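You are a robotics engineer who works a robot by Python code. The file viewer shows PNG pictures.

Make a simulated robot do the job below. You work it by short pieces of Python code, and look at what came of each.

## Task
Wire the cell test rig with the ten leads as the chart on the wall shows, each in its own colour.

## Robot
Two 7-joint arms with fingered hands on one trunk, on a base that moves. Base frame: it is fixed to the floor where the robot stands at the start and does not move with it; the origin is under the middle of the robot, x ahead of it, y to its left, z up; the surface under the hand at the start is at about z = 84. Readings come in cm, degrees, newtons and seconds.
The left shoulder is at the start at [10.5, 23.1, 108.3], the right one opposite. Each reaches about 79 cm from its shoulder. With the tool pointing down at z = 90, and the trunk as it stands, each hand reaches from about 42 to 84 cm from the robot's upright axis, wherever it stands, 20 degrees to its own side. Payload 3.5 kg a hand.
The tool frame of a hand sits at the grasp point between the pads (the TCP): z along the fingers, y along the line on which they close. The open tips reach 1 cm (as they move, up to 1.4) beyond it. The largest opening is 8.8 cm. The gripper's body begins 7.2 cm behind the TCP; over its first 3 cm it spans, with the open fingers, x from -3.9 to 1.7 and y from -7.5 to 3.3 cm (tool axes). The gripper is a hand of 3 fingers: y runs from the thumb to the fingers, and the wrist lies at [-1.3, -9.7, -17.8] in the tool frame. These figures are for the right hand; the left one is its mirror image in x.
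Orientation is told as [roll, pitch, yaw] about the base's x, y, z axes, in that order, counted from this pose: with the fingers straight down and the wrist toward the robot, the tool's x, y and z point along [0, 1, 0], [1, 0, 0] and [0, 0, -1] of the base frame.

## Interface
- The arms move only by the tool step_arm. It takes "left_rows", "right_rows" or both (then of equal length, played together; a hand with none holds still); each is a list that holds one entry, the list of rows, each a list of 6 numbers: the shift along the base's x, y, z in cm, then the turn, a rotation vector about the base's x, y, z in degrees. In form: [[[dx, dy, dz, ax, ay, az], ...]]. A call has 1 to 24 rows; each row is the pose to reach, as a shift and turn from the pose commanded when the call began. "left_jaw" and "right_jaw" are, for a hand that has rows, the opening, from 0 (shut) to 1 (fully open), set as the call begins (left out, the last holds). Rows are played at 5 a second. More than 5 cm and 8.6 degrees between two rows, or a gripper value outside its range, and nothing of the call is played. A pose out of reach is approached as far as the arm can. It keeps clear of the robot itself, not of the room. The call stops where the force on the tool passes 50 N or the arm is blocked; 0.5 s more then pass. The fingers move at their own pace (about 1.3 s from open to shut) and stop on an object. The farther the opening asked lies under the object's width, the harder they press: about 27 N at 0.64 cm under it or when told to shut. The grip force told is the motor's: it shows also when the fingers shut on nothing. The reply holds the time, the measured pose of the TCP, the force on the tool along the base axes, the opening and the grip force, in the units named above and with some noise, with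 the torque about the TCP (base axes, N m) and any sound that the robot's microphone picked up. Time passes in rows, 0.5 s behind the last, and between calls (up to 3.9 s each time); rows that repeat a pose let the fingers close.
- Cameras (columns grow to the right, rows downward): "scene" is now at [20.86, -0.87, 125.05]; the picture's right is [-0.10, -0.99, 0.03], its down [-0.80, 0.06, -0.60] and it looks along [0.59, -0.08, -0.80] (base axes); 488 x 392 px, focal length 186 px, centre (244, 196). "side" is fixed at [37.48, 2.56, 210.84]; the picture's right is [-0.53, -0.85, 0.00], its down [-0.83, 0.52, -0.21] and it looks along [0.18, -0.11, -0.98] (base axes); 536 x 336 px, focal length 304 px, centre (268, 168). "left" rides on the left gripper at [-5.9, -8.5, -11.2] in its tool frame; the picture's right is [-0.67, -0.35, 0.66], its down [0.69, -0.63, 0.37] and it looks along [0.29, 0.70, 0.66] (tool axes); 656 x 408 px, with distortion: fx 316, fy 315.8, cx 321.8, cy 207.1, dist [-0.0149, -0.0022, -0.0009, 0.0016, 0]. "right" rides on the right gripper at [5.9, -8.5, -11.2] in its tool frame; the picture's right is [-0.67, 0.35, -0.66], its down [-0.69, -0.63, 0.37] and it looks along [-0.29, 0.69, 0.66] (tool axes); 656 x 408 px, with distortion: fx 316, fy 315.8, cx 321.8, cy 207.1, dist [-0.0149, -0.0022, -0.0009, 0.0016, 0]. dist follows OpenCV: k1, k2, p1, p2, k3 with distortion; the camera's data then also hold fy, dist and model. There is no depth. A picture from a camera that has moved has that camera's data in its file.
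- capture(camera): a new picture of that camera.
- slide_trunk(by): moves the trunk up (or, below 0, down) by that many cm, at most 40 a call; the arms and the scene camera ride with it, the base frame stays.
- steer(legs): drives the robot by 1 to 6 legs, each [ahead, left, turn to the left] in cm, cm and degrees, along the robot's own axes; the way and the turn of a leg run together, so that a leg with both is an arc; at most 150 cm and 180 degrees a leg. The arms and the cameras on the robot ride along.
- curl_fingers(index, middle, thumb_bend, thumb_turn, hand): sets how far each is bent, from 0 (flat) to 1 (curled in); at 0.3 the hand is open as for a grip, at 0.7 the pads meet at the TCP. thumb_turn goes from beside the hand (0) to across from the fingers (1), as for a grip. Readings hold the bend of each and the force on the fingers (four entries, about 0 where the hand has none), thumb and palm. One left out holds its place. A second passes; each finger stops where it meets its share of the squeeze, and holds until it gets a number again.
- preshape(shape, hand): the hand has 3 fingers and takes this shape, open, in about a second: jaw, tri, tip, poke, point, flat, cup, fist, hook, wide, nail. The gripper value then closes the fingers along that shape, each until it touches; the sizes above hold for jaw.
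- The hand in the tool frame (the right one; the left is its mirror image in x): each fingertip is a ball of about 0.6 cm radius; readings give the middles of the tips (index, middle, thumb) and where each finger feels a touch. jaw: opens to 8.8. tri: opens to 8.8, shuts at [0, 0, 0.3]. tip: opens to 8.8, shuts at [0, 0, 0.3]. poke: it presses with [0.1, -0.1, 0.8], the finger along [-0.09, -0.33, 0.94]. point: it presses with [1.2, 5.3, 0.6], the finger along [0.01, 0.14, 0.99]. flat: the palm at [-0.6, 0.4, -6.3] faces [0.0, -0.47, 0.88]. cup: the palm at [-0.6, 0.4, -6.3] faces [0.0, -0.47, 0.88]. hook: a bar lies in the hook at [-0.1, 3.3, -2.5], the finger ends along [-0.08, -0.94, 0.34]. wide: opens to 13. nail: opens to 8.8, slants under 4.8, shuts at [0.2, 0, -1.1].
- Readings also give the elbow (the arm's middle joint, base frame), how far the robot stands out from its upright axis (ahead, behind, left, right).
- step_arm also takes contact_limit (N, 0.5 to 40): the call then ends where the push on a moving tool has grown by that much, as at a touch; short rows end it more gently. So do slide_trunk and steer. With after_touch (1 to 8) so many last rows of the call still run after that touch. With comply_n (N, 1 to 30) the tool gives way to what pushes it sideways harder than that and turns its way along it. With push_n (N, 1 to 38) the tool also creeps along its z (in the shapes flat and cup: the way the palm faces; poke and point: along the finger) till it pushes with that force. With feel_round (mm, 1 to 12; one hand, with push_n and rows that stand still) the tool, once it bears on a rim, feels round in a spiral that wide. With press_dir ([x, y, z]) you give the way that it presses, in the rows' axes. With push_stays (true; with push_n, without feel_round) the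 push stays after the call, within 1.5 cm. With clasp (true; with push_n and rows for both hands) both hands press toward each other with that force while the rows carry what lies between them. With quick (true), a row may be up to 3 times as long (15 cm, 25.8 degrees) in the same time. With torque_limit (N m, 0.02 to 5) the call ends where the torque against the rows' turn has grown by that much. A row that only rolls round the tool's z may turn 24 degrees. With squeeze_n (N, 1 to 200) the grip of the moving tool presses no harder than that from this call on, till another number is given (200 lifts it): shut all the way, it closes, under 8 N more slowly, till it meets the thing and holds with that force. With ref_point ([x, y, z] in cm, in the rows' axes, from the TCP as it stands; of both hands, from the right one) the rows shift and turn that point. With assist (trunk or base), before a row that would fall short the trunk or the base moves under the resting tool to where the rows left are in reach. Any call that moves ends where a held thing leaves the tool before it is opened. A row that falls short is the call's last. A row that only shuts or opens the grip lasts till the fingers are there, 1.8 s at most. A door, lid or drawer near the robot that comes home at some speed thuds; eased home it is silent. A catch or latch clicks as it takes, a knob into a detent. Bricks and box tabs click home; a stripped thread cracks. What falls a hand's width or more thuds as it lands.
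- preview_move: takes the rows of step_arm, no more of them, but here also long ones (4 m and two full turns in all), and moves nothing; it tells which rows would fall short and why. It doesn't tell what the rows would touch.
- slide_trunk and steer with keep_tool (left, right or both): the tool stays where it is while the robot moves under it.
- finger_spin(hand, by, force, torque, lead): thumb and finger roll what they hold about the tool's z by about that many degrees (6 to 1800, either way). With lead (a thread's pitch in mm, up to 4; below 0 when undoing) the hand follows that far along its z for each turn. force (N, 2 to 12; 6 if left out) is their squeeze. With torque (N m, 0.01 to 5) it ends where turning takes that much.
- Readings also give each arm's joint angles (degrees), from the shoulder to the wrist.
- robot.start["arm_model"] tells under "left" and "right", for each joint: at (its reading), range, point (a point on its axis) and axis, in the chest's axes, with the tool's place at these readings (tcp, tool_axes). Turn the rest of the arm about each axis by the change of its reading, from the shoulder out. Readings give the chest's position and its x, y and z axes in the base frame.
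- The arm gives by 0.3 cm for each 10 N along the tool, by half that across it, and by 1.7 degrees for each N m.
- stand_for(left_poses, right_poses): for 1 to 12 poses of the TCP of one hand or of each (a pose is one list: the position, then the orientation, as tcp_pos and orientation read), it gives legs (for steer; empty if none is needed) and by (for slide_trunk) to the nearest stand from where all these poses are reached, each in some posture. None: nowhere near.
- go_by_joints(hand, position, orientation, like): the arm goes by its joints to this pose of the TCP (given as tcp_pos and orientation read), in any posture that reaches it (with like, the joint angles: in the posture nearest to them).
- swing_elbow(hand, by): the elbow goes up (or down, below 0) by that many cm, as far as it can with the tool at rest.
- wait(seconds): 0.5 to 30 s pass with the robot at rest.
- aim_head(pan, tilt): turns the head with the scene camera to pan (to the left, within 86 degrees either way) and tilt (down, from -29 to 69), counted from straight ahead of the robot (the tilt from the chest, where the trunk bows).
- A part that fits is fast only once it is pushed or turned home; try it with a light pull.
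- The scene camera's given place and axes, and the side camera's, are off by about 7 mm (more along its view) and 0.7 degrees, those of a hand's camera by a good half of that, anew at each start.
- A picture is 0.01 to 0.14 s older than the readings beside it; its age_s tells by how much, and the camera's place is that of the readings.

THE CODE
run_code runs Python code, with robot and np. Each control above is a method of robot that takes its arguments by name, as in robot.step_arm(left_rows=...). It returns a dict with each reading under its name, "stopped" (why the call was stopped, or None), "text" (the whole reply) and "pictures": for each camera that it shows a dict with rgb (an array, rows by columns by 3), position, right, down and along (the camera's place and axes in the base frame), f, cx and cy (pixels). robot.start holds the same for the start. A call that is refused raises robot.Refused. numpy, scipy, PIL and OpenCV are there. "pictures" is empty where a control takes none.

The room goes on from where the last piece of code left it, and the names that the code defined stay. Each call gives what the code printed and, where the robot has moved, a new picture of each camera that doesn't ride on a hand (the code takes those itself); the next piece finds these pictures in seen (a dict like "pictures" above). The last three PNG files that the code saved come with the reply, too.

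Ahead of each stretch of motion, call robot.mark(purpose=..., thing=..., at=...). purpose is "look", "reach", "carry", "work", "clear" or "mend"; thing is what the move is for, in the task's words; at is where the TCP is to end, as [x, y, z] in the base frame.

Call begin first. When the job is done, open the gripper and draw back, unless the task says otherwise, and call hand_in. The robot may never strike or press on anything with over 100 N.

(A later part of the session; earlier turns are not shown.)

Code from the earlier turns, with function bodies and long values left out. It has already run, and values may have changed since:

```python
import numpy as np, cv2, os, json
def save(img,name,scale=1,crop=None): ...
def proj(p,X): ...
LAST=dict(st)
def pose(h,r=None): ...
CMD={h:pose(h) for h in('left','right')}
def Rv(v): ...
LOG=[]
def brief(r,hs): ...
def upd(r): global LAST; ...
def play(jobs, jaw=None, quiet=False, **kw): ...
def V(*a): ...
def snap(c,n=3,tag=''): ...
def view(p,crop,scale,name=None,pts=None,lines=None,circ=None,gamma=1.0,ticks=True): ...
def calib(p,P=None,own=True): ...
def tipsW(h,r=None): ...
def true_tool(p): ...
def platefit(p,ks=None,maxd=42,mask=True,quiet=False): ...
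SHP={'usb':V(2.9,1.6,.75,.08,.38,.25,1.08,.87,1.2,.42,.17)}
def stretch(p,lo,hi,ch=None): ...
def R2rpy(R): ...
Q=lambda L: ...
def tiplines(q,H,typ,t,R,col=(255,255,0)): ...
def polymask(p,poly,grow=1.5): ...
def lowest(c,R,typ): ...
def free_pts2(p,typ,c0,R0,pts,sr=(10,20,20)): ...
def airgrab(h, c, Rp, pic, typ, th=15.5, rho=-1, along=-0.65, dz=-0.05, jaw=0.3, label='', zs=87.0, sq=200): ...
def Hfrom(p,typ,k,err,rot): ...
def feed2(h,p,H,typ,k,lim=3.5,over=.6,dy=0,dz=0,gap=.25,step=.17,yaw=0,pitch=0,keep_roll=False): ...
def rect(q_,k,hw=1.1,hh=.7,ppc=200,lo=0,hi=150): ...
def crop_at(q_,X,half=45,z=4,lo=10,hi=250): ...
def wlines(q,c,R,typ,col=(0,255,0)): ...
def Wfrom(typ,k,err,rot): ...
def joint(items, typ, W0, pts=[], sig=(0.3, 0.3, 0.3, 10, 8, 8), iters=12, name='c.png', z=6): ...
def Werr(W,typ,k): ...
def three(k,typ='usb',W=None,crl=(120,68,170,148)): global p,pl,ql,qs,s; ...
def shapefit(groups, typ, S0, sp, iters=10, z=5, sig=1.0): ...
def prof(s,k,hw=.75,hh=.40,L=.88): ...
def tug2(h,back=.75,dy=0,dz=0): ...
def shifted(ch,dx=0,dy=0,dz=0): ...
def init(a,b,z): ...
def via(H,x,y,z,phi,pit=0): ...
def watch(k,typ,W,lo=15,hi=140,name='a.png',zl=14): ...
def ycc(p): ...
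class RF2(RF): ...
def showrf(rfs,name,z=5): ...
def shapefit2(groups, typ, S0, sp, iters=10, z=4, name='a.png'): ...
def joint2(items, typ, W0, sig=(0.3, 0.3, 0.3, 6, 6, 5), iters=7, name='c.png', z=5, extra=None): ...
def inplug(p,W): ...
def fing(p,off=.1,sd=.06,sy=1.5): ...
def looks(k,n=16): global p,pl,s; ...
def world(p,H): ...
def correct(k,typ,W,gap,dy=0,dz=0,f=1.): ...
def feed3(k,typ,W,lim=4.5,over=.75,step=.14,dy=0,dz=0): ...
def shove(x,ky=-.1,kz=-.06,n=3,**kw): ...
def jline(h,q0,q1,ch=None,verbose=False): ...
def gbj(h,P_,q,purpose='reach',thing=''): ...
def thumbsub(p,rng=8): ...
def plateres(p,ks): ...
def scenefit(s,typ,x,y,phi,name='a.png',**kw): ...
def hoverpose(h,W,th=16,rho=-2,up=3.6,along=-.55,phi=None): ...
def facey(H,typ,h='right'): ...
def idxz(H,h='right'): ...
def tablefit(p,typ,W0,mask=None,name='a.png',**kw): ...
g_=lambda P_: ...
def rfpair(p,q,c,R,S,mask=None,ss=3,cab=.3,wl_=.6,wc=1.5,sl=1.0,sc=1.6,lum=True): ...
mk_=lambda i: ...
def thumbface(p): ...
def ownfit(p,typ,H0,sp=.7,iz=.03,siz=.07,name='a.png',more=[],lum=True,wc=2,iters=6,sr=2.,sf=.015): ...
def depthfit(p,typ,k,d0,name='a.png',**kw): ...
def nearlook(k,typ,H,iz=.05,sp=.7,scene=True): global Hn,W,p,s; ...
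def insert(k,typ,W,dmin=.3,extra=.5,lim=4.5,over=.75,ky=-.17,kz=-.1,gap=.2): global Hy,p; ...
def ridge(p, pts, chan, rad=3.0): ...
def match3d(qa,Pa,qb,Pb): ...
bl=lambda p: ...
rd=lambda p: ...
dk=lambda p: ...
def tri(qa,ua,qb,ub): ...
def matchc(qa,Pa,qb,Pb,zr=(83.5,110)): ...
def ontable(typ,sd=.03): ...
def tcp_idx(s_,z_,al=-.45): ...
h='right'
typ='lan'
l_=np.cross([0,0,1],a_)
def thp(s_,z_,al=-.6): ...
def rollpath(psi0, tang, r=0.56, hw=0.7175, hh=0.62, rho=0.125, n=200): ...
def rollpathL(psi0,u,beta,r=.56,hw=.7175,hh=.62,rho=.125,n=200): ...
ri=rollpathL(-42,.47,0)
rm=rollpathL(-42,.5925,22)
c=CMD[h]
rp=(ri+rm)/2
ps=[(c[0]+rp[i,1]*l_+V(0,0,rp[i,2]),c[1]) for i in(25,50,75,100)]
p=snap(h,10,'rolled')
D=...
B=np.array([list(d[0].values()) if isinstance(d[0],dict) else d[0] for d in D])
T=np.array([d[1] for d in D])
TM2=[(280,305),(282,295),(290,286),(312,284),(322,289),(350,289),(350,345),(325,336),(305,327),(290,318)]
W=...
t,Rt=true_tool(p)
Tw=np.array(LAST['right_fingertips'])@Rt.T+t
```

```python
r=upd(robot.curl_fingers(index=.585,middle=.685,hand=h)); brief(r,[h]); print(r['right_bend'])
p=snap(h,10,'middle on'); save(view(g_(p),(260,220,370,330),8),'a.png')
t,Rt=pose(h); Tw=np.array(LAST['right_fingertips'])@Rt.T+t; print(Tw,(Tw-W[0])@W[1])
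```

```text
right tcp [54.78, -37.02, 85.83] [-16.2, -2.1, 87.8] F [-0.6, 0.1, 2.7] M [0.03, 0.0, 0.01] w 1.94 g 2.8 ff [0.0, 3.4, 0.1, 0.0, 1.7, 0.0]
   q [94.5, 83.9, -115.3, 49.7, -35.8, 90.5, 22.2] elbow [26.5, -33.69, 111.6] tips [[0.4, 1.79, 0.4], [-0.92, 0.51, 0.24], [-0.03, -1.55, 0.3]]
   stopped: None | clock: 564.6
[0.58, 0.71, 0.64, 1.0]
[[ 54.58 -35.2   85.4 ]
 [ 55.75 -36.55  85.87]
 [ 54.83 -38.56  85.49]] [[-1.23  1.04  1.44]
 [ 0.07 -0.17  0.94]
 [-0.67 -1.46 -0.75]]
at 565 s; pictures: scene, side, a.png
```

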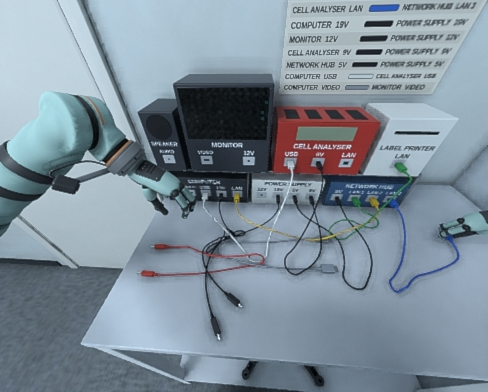

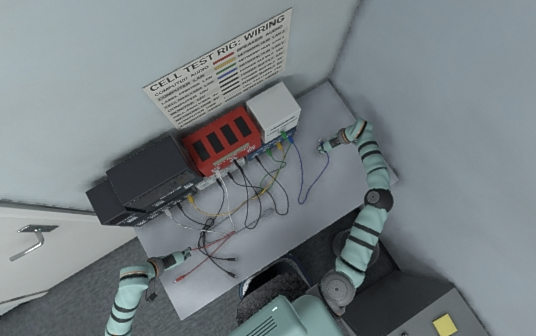

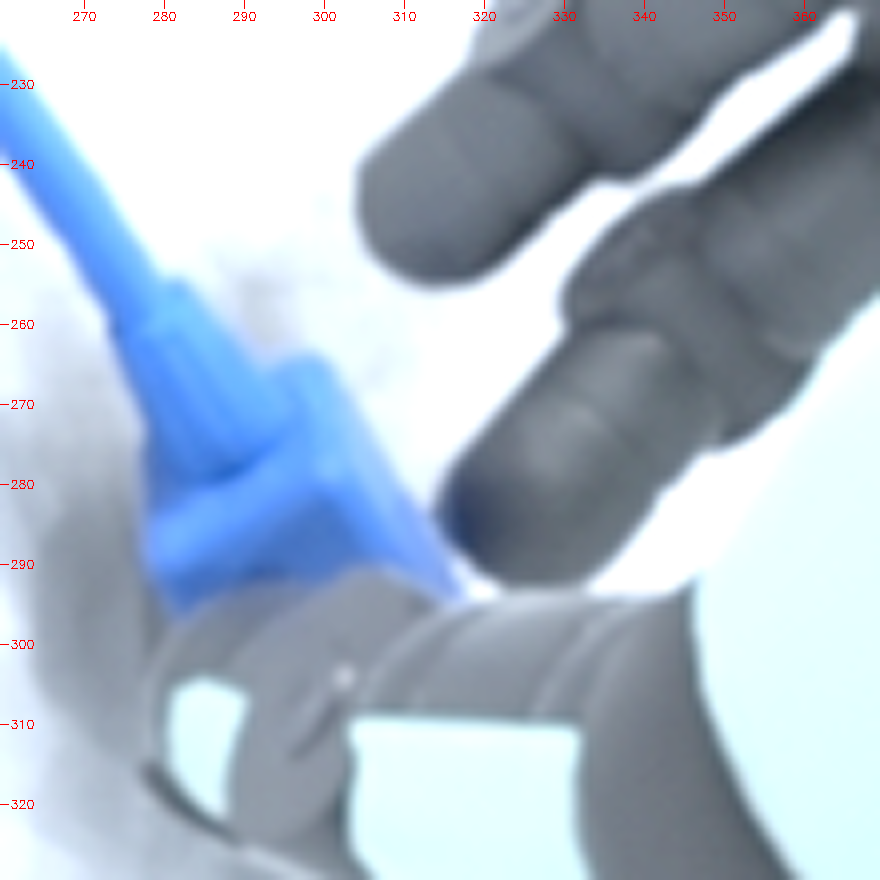

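```python
c=CMD[h]
ps=[(c[0]+s_*l_+V(0,0,z_),c[1]) for s_,z_ in[(-.15,0),(-.35,0),(-.55,-.02),(-.75,-.05),(-.9,-.08)]]
r=play({h:ps}); print(tipsW(h))
p=snap(h,12,'rolled'); platefit(p); q=calib(p)
TM2=[(277,310),(279,300),(288,291),(306,288),(320,292),(350,292),(350,350),(325,340),(305,332),(288,324)]
W=joint2([(p,polymask(p,TM2,2),dict(sl=1,wl_=.4,wc=2))],'lan',(V(55.6,-37.75,84.9),Rv([0,0,-5])@Rv([-10,0,0])),sig=(.4,.4,.4,20,2,6),name='c.png',extra=ontable('lan'))
print(W[0],R2rpy(W[1])); t,Rt=true_tool(p); Tw=np.array(LAST['right_fingertips'])@Rt.T+t; print(Tw,(Tw-W[0])@W[1])
cr=(260,230,360,330); save(np.hstack([view(g_(p),cr,8,lines=wlines(q,*W,typ)),view(g_(p),cr,8)]),'a.png')
```

```text
right tcp [54.55, -37.97, 86.14] [-16.3, -2.2, 87.9] F [-1.4, 0.9, 7.2] M [0.07, -0.02, 0.04] w 1.69 g 3.3 ff [0.0, 6.4, 0.0, 0.0, 0.0, 0.1]
   q [93.4, 83.0, -115.1, 46.0, -36.2, 93.7, 19.8] elbow [26.67, -33.49, 111.77] tips [[0.4, 1.79, 0.4], [-0.85, 1.16, 0.38], [0.06, -1.33, 0.32]]
   stopped: stopped in row 5 (right hand): the held thing left the tool; the commanded pose is now the measured one | clock: 566.3 | right joints allow a turn about the tool's z of: [80.0, -360.0] | stopped in row 5 (right hand): the held thing left the tool; the commanded pose is now the measured one
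[[ 54.34 -36.15  85.71]
 [ 55.51 -36.84  86.06]
 [ 54.53 -39.29  85.77]]
true-reading [ 0.11 -0.06 -0.08] rot [-0.1  -0.02  0.05] {'prL': (13, 0.21), 'h5': (4, 0.19)}
change [ 0.13  0.15 -0.01 12.37 -1.17 -0.7 ] +- [0.02 0.02 0.01 0.55 0.53 0.56] tip sd [0.04 0.03] rms [7.6, 2.9]
[ 55.75 -37.62  84.86] [ 2.38 -1.21 -5.62]
[[ 54.46 -36.22  85.63]
 [ 55.62 -36.91  85.98]
 [ 54.64 -39.35  85.69]] [[-1.41  1.3   0.74]
 [-0.17  0.74  1.09]
 [-0.92 -1.8   0.92]]
at 567 s; pictures: scene, side, c.png, a.png
```

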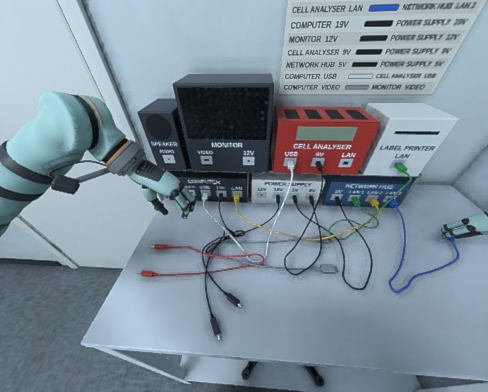

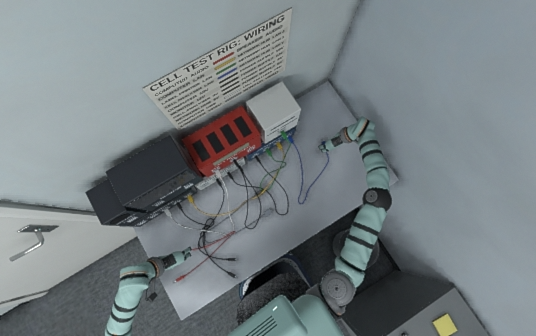

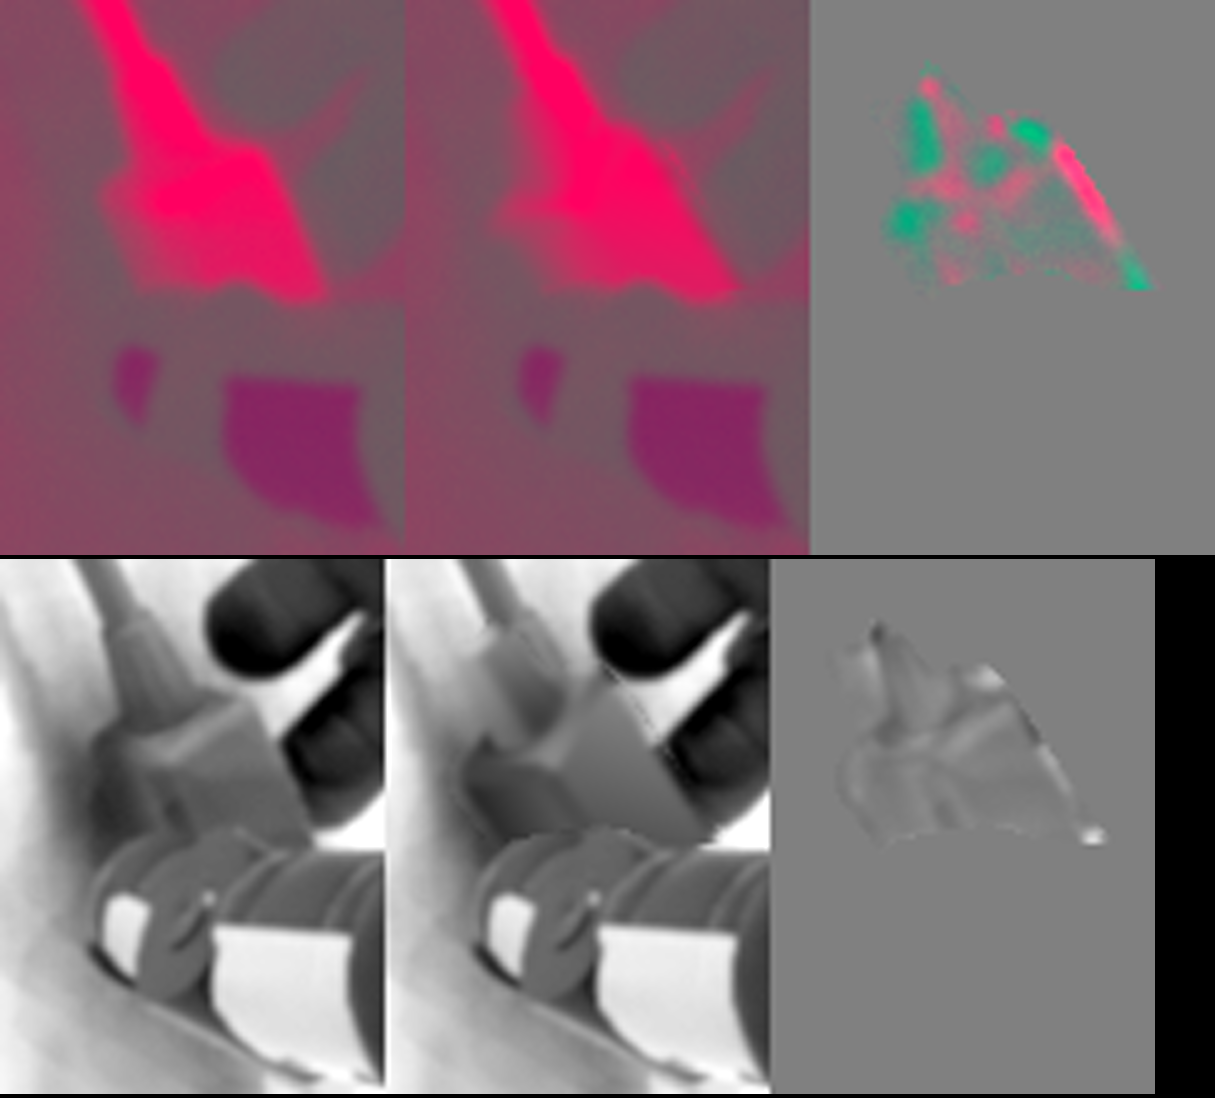

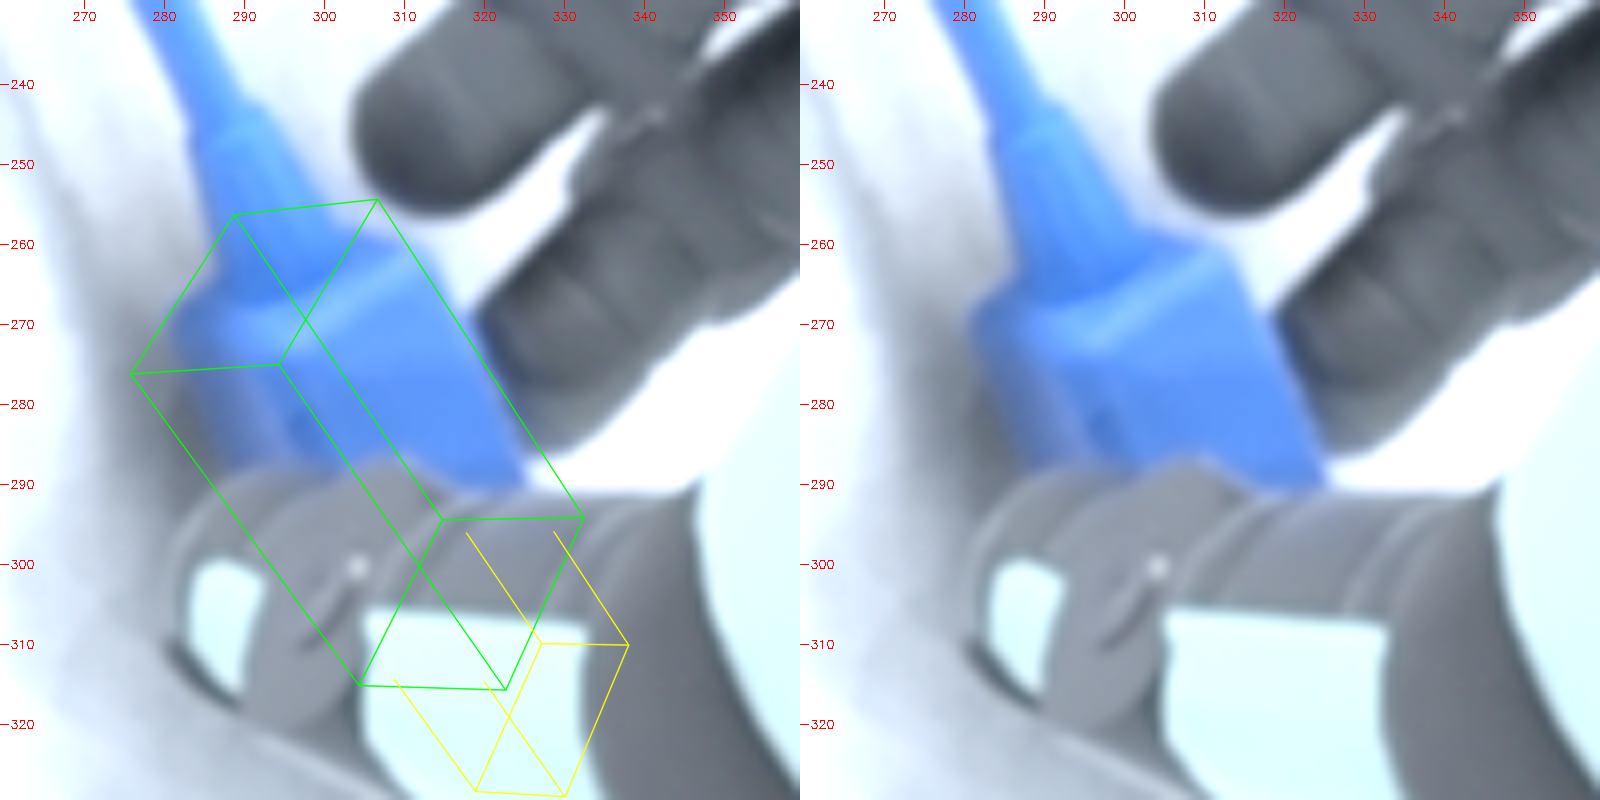

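```python
res=[]
for i,r0 in enumerate((-60,25)):
    W=joint2([(p,polymask(p,TM2,2),dict(sl=1,wl_=.4,wc=2))],'lan',(V(55.6,-37.6,85.1),Rv([0,0,0])@Rv([r0,0,0])),sig=(.4,.4,.4,20,3,6),name='ac'[i]+'.png',extra=ontable('lan'))
    print(W[0],R2rpy(W[1]),(Tw-W[0])@W[1]); res.append(W)
save(np.hstack([view(g_(p),cr,8,lines=wlines(q,*W,typ)) for W in res]),'b.png')
```

```text
change [-0.12 -0.28 -0.22 -6.83 12.92 -0.36] +- [0.02 0.02 0.01 0.67 0.26 0.64] tip sd [0.03 0.02] rms [2.7, 2.3]
[ 55.48 -37.93  85.24] [-67.42   5.42 -11.74] [[-1.38  0.32  1.46]
 [-0.14 -0.28  1.23]
 [-0.57 -0.97 -1.29]]
change [  0.04  -0.2    0.08   5.44  -3.21 -13.96] +- [0.02 0.01 0.02 0.68 0.59 0.24] tip sd [0.02 0.04] rms [2.5, 2.6]
[ 55.64 -37.81  85.09] [ 30.03   3.62 -13.87] [[-1.57  1.32 -0.25]
 [-0.29  1.19  0.31]
 [-0.64 -1.22  1.35]]
at 567 s; pictures: a.png, c.png, b.png
```

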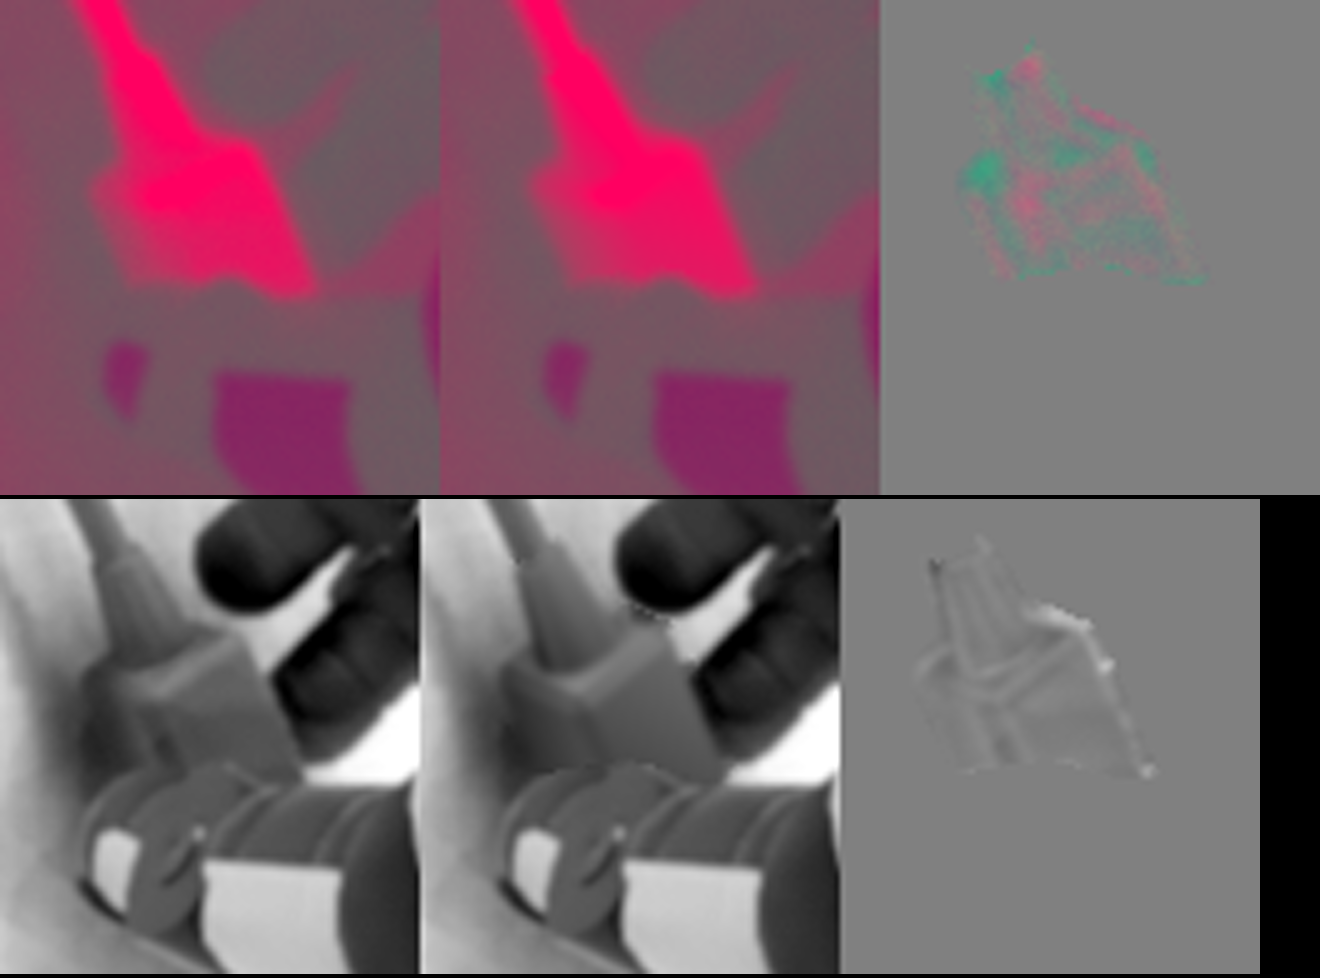

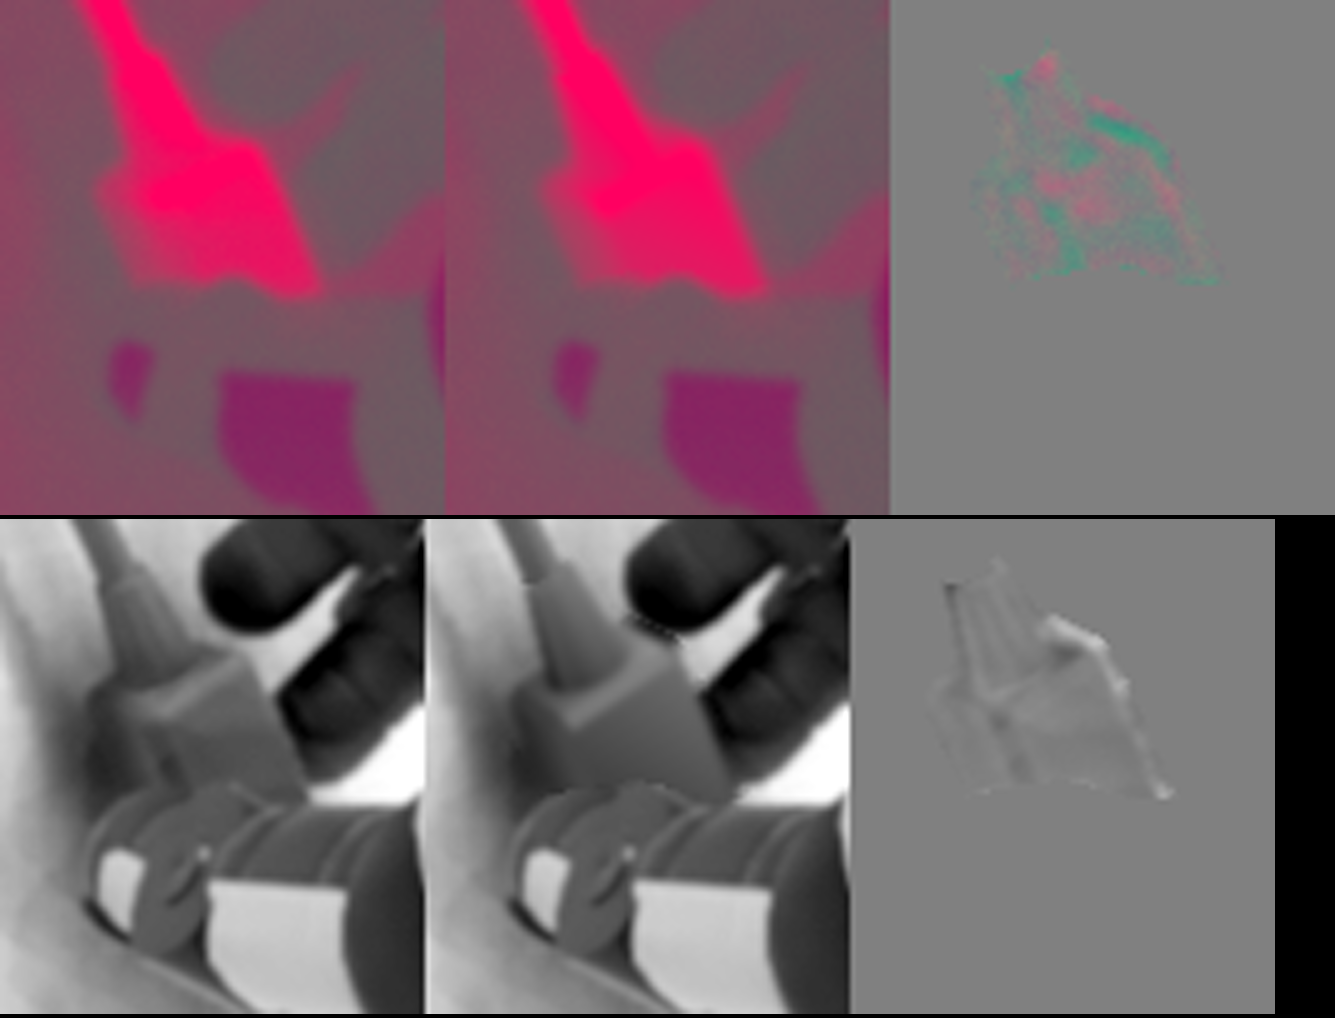

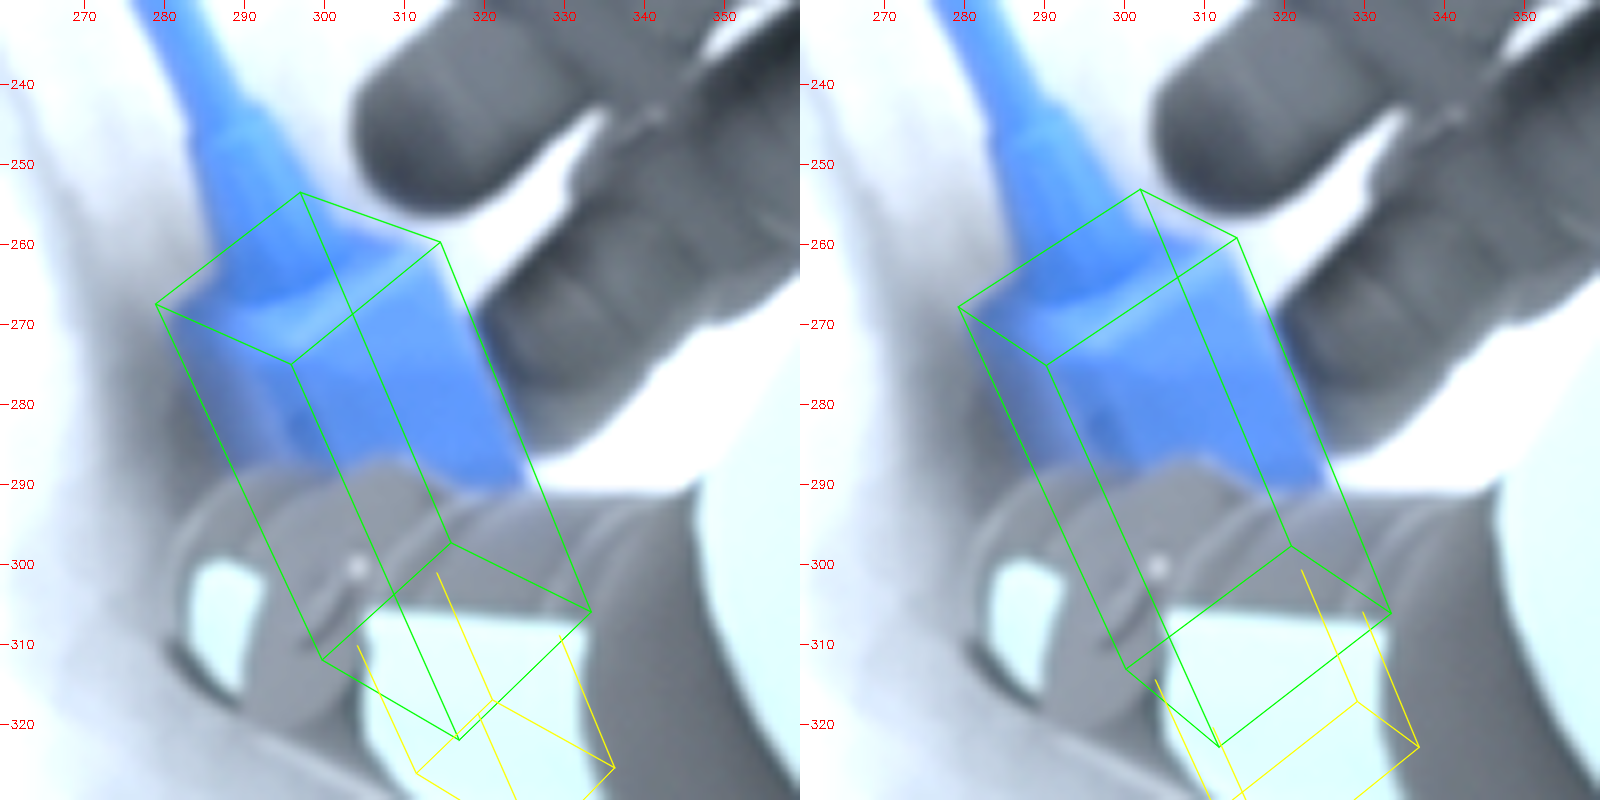

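```python
r=upd(robot.wait(seconds=.5)); brief(r,[h]); print(r['right_bend']); print(r['text'][:1500])
p2=snap(h,16,'rest'); cr=(260,230,360,330); save(np.hstack([view(g_(p),cr,8),view(g_(p2),cr,8)]),'a.png'); print(tipsW(h))
```

```text
right tcp [54.68, -38.02, 85.83] [-16.1, -2.1, 87.8] F [0.2, 0.2, 0.0] M [0.03, -0.01, 0.01] w 1.78 g 1.2 ff [0.0, 1.8, 0.0, 0.0, 1.8, 0.1]
   q [93.2, 82.8, -115.1, 46.1, -36.1, 93.5, 19.8] elbow [26.67, -34.03, 111.5] tips [[0.43, 1.73, 0.47], [-0.87, 0.67, 0.24], [-0.05, -1.48, 0.28]]
   stopped: None | clock: 567.4
[0.59, 0.7, 0.65, 1.0]
clock: 567.4
left_tcp_pos: [46.05, 31.98, 100.02]
left_orientation: [5.1, 0.2, -93.4]
left_wrist_force: [0.4, -0.4, 0.6]
left_mean force: [0.23, -0.34, 0.1]
left_moment: [0.02, 0.01, 0.03]
left_gripper_width: 2.91
left_gripper_force: 0.2
left_shape: jaw
left_bend: [0.56, 0.56, 0.57, 1.0]
left_finger forces: [0.0, 0.0, 0.0, 0.0, 0.1, 0.1]
left_fingertips: [[-0.54, 2.09, 0.41], [0.83, 2.06, 0.3], [-0.06, -2.18, 0.29]]
left_joint angles: [69.5, 66.7, -24.3, 112.2, 142.4, -103.4, -1.2]
left_elbow: [30.07, 60.98, 104.38]
right_tcp_pos: [54.68, -38.02, 85.83]
right_orientation: [-16.1, -2.1, 87.8]
right_wrist_force: [0.2, 0.2, 0.0]
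right_mean force: [-0.16, 0.7, 0.17]
right_moment: [0.03, -0.01, 0.01]
right_gripper_width: 1.78
right_gripper_force: 1.2
right_shape: fingers
right_bend: [0.59, 0.7, 0.65, 1.0]
right_finger forces: [0.0, 1.8, 0.0, 0.0, 1.8, 0.1]
right_fingertips: [[0.43, 1.73, 0.47], [-0.87, 0.67, 0.24], [-0.05, -1.48, 0.28]]
right_touch: [-, [-0.55, 0.43, 0.71], [-0.22, -0.99, 0.49]]
right_joint angles: [93.2, 82.8, -115.1, 46.1, -36.1, 93.5, 19.8]
right_elbow: [26.67, -34.03, 111.5]
trunk travel left (down, up): [-15.3, 30.1]
robot x, y, heading: [0.28, 14.53, 0.2]
stands out: [56.4, 26.4, 53.8, 69.1]
chest position: [4.62, 14.84, 106.94]
chest axes: [[0.9705, 0.0015, -0.2409], [-0.0014, 1.0, 0.0006], [0.2409, -0.0002, 0.9705]]
head pan, tilt: [3.9, 26.9]
[[ 54.46 -36.26  85.32]
 [ 55.61 -37.39  85.87]
 [ 54.75 -39.49  85.52]]
at 568 s; pictures: scene, side, a.png
```

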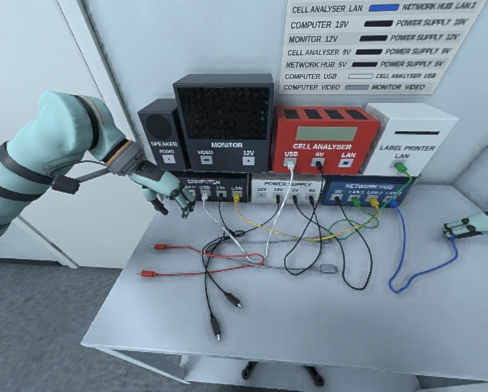

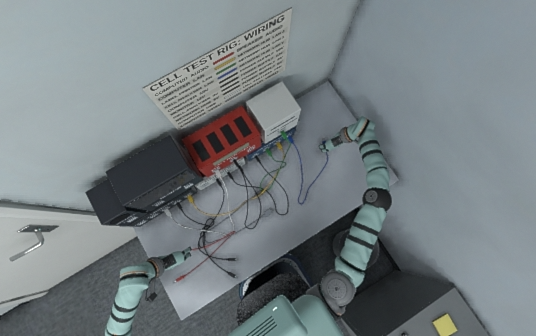

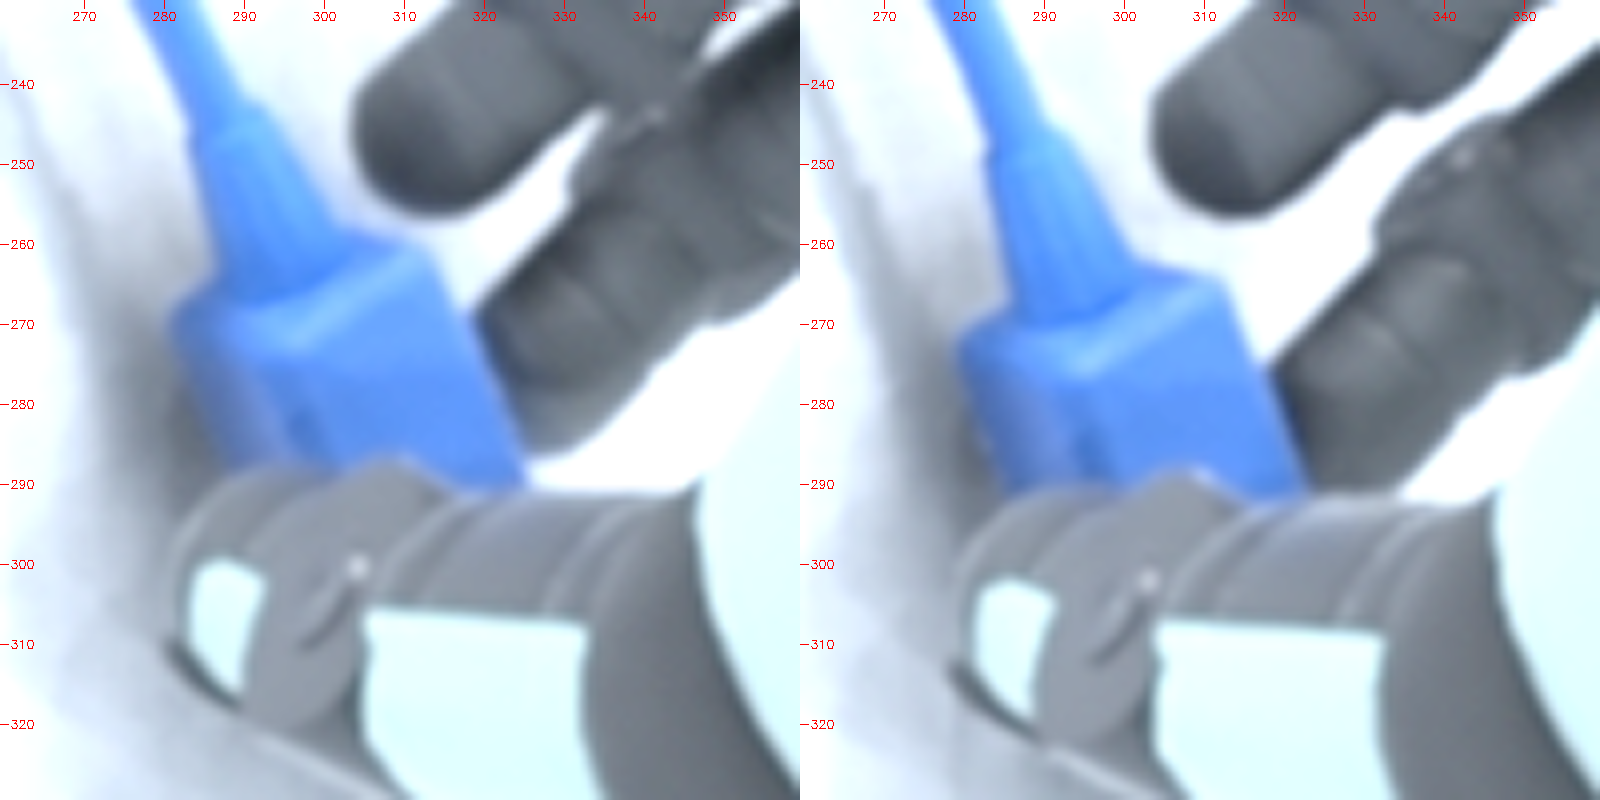

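```python
p=p2; platefit(p); q=calib(p); t,Rt=true_tool(p); Tw=np.array(LAST['right_fingertips'])@Rt.T+t
def sdf(P,c,Rp,typ):
    S=SHP[typ]; l=np.abs((P-c)@Rp)-(np.array(S[:3])/2-S[3]); return np.linalg.norm(np.maximum(l,0),axis=-1)+np.minimum(l.max(-1),0)-S[3]
TM2=[(277,310),(279,300),(288,291),(306,287),(320,291),(350,291),(350,350),(325,340),(305,332),(288,324)]
res=[]
for i,r0 in enumerate((-66,25)):
    W=joint2([(p,polymask(p,TM2,2),dict(sl=1,wl_=.4,wc=2))],'lan',(V(55.5,-38.3,85.3),Rv([0,0,-17])@Rv([r0,0,0])),sig=(.5,.5,.5,20,10,10),name='ac'[i]+'.png',iters=9,extra=lambda c,Rp:(sdf(Tw[1:],c,Rp,typ)-.5)/.08)
    print(W[0],R2rpy(W[1]),(Tw-W[0])@W[1],sdf(Tw,*W,typ),'above table',ontable(typ,1)(*W)); res.append(W)
s=snap('scene',24,'blue'); platefit(s,maxd=90,mask=False,quiet=True); u=proj(calib(s),W[0])[0].round().astype(int); cs=(u[0]-16,u[1]-14,u[0]+16,u[1]+14)
save(np.vstack([np.hstack([view(g_(p),cr,8,lines=wlines(q,*W,typ)) for W in res]),np.hstack([view(stretch(s,10,200),cs,25,lines=wlines(calib(s),*res[0],typ)),view(stretch(s,10,200),cs,25)])]),'b.png')
```

```text
true-reading [0.03 0.   0.02] rot [-0.04 -0.05 -0.02] {'prL': (17, 0.26), 'h5': (6, 0.09)}
change [-0.    0.05 -0.15 -1.7   4.35 -0.34] +- [0.01 0.02 0.01 0.64 0.17 0.39] tip sd [0.02 0.01] rms [2.7, 2.1]
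[ 55.46 -38.41  85.19] [-67.75   1.39 -21.13] [[-1.68  0.52  1.57]
 [-0.23 -0.25  1.2 ]
 [-0.26 -0.8  -1.03]] [1.01 0.58 0.45] above table [0.11]
change [ 0.08 -0.05 -0.3   1.89  1.72 -3.57] +- [0.01 0.01 0.02 0.84 0.38 0.2 ] tip sd [0.01 0.03] rms [2.9, 2.6]
[ 55.6  -38.25  85.01] [ 26.83   3.11 -19.46] [[-1.72  1.45 -0.46]
 [-0.3   1.13  0.4 ]
 [-0.39 -1.06  1.12]] [0.82 0.41 0.65] above table [-0.09]
at 568 s; pictures: a.png, c.png, b.png
```

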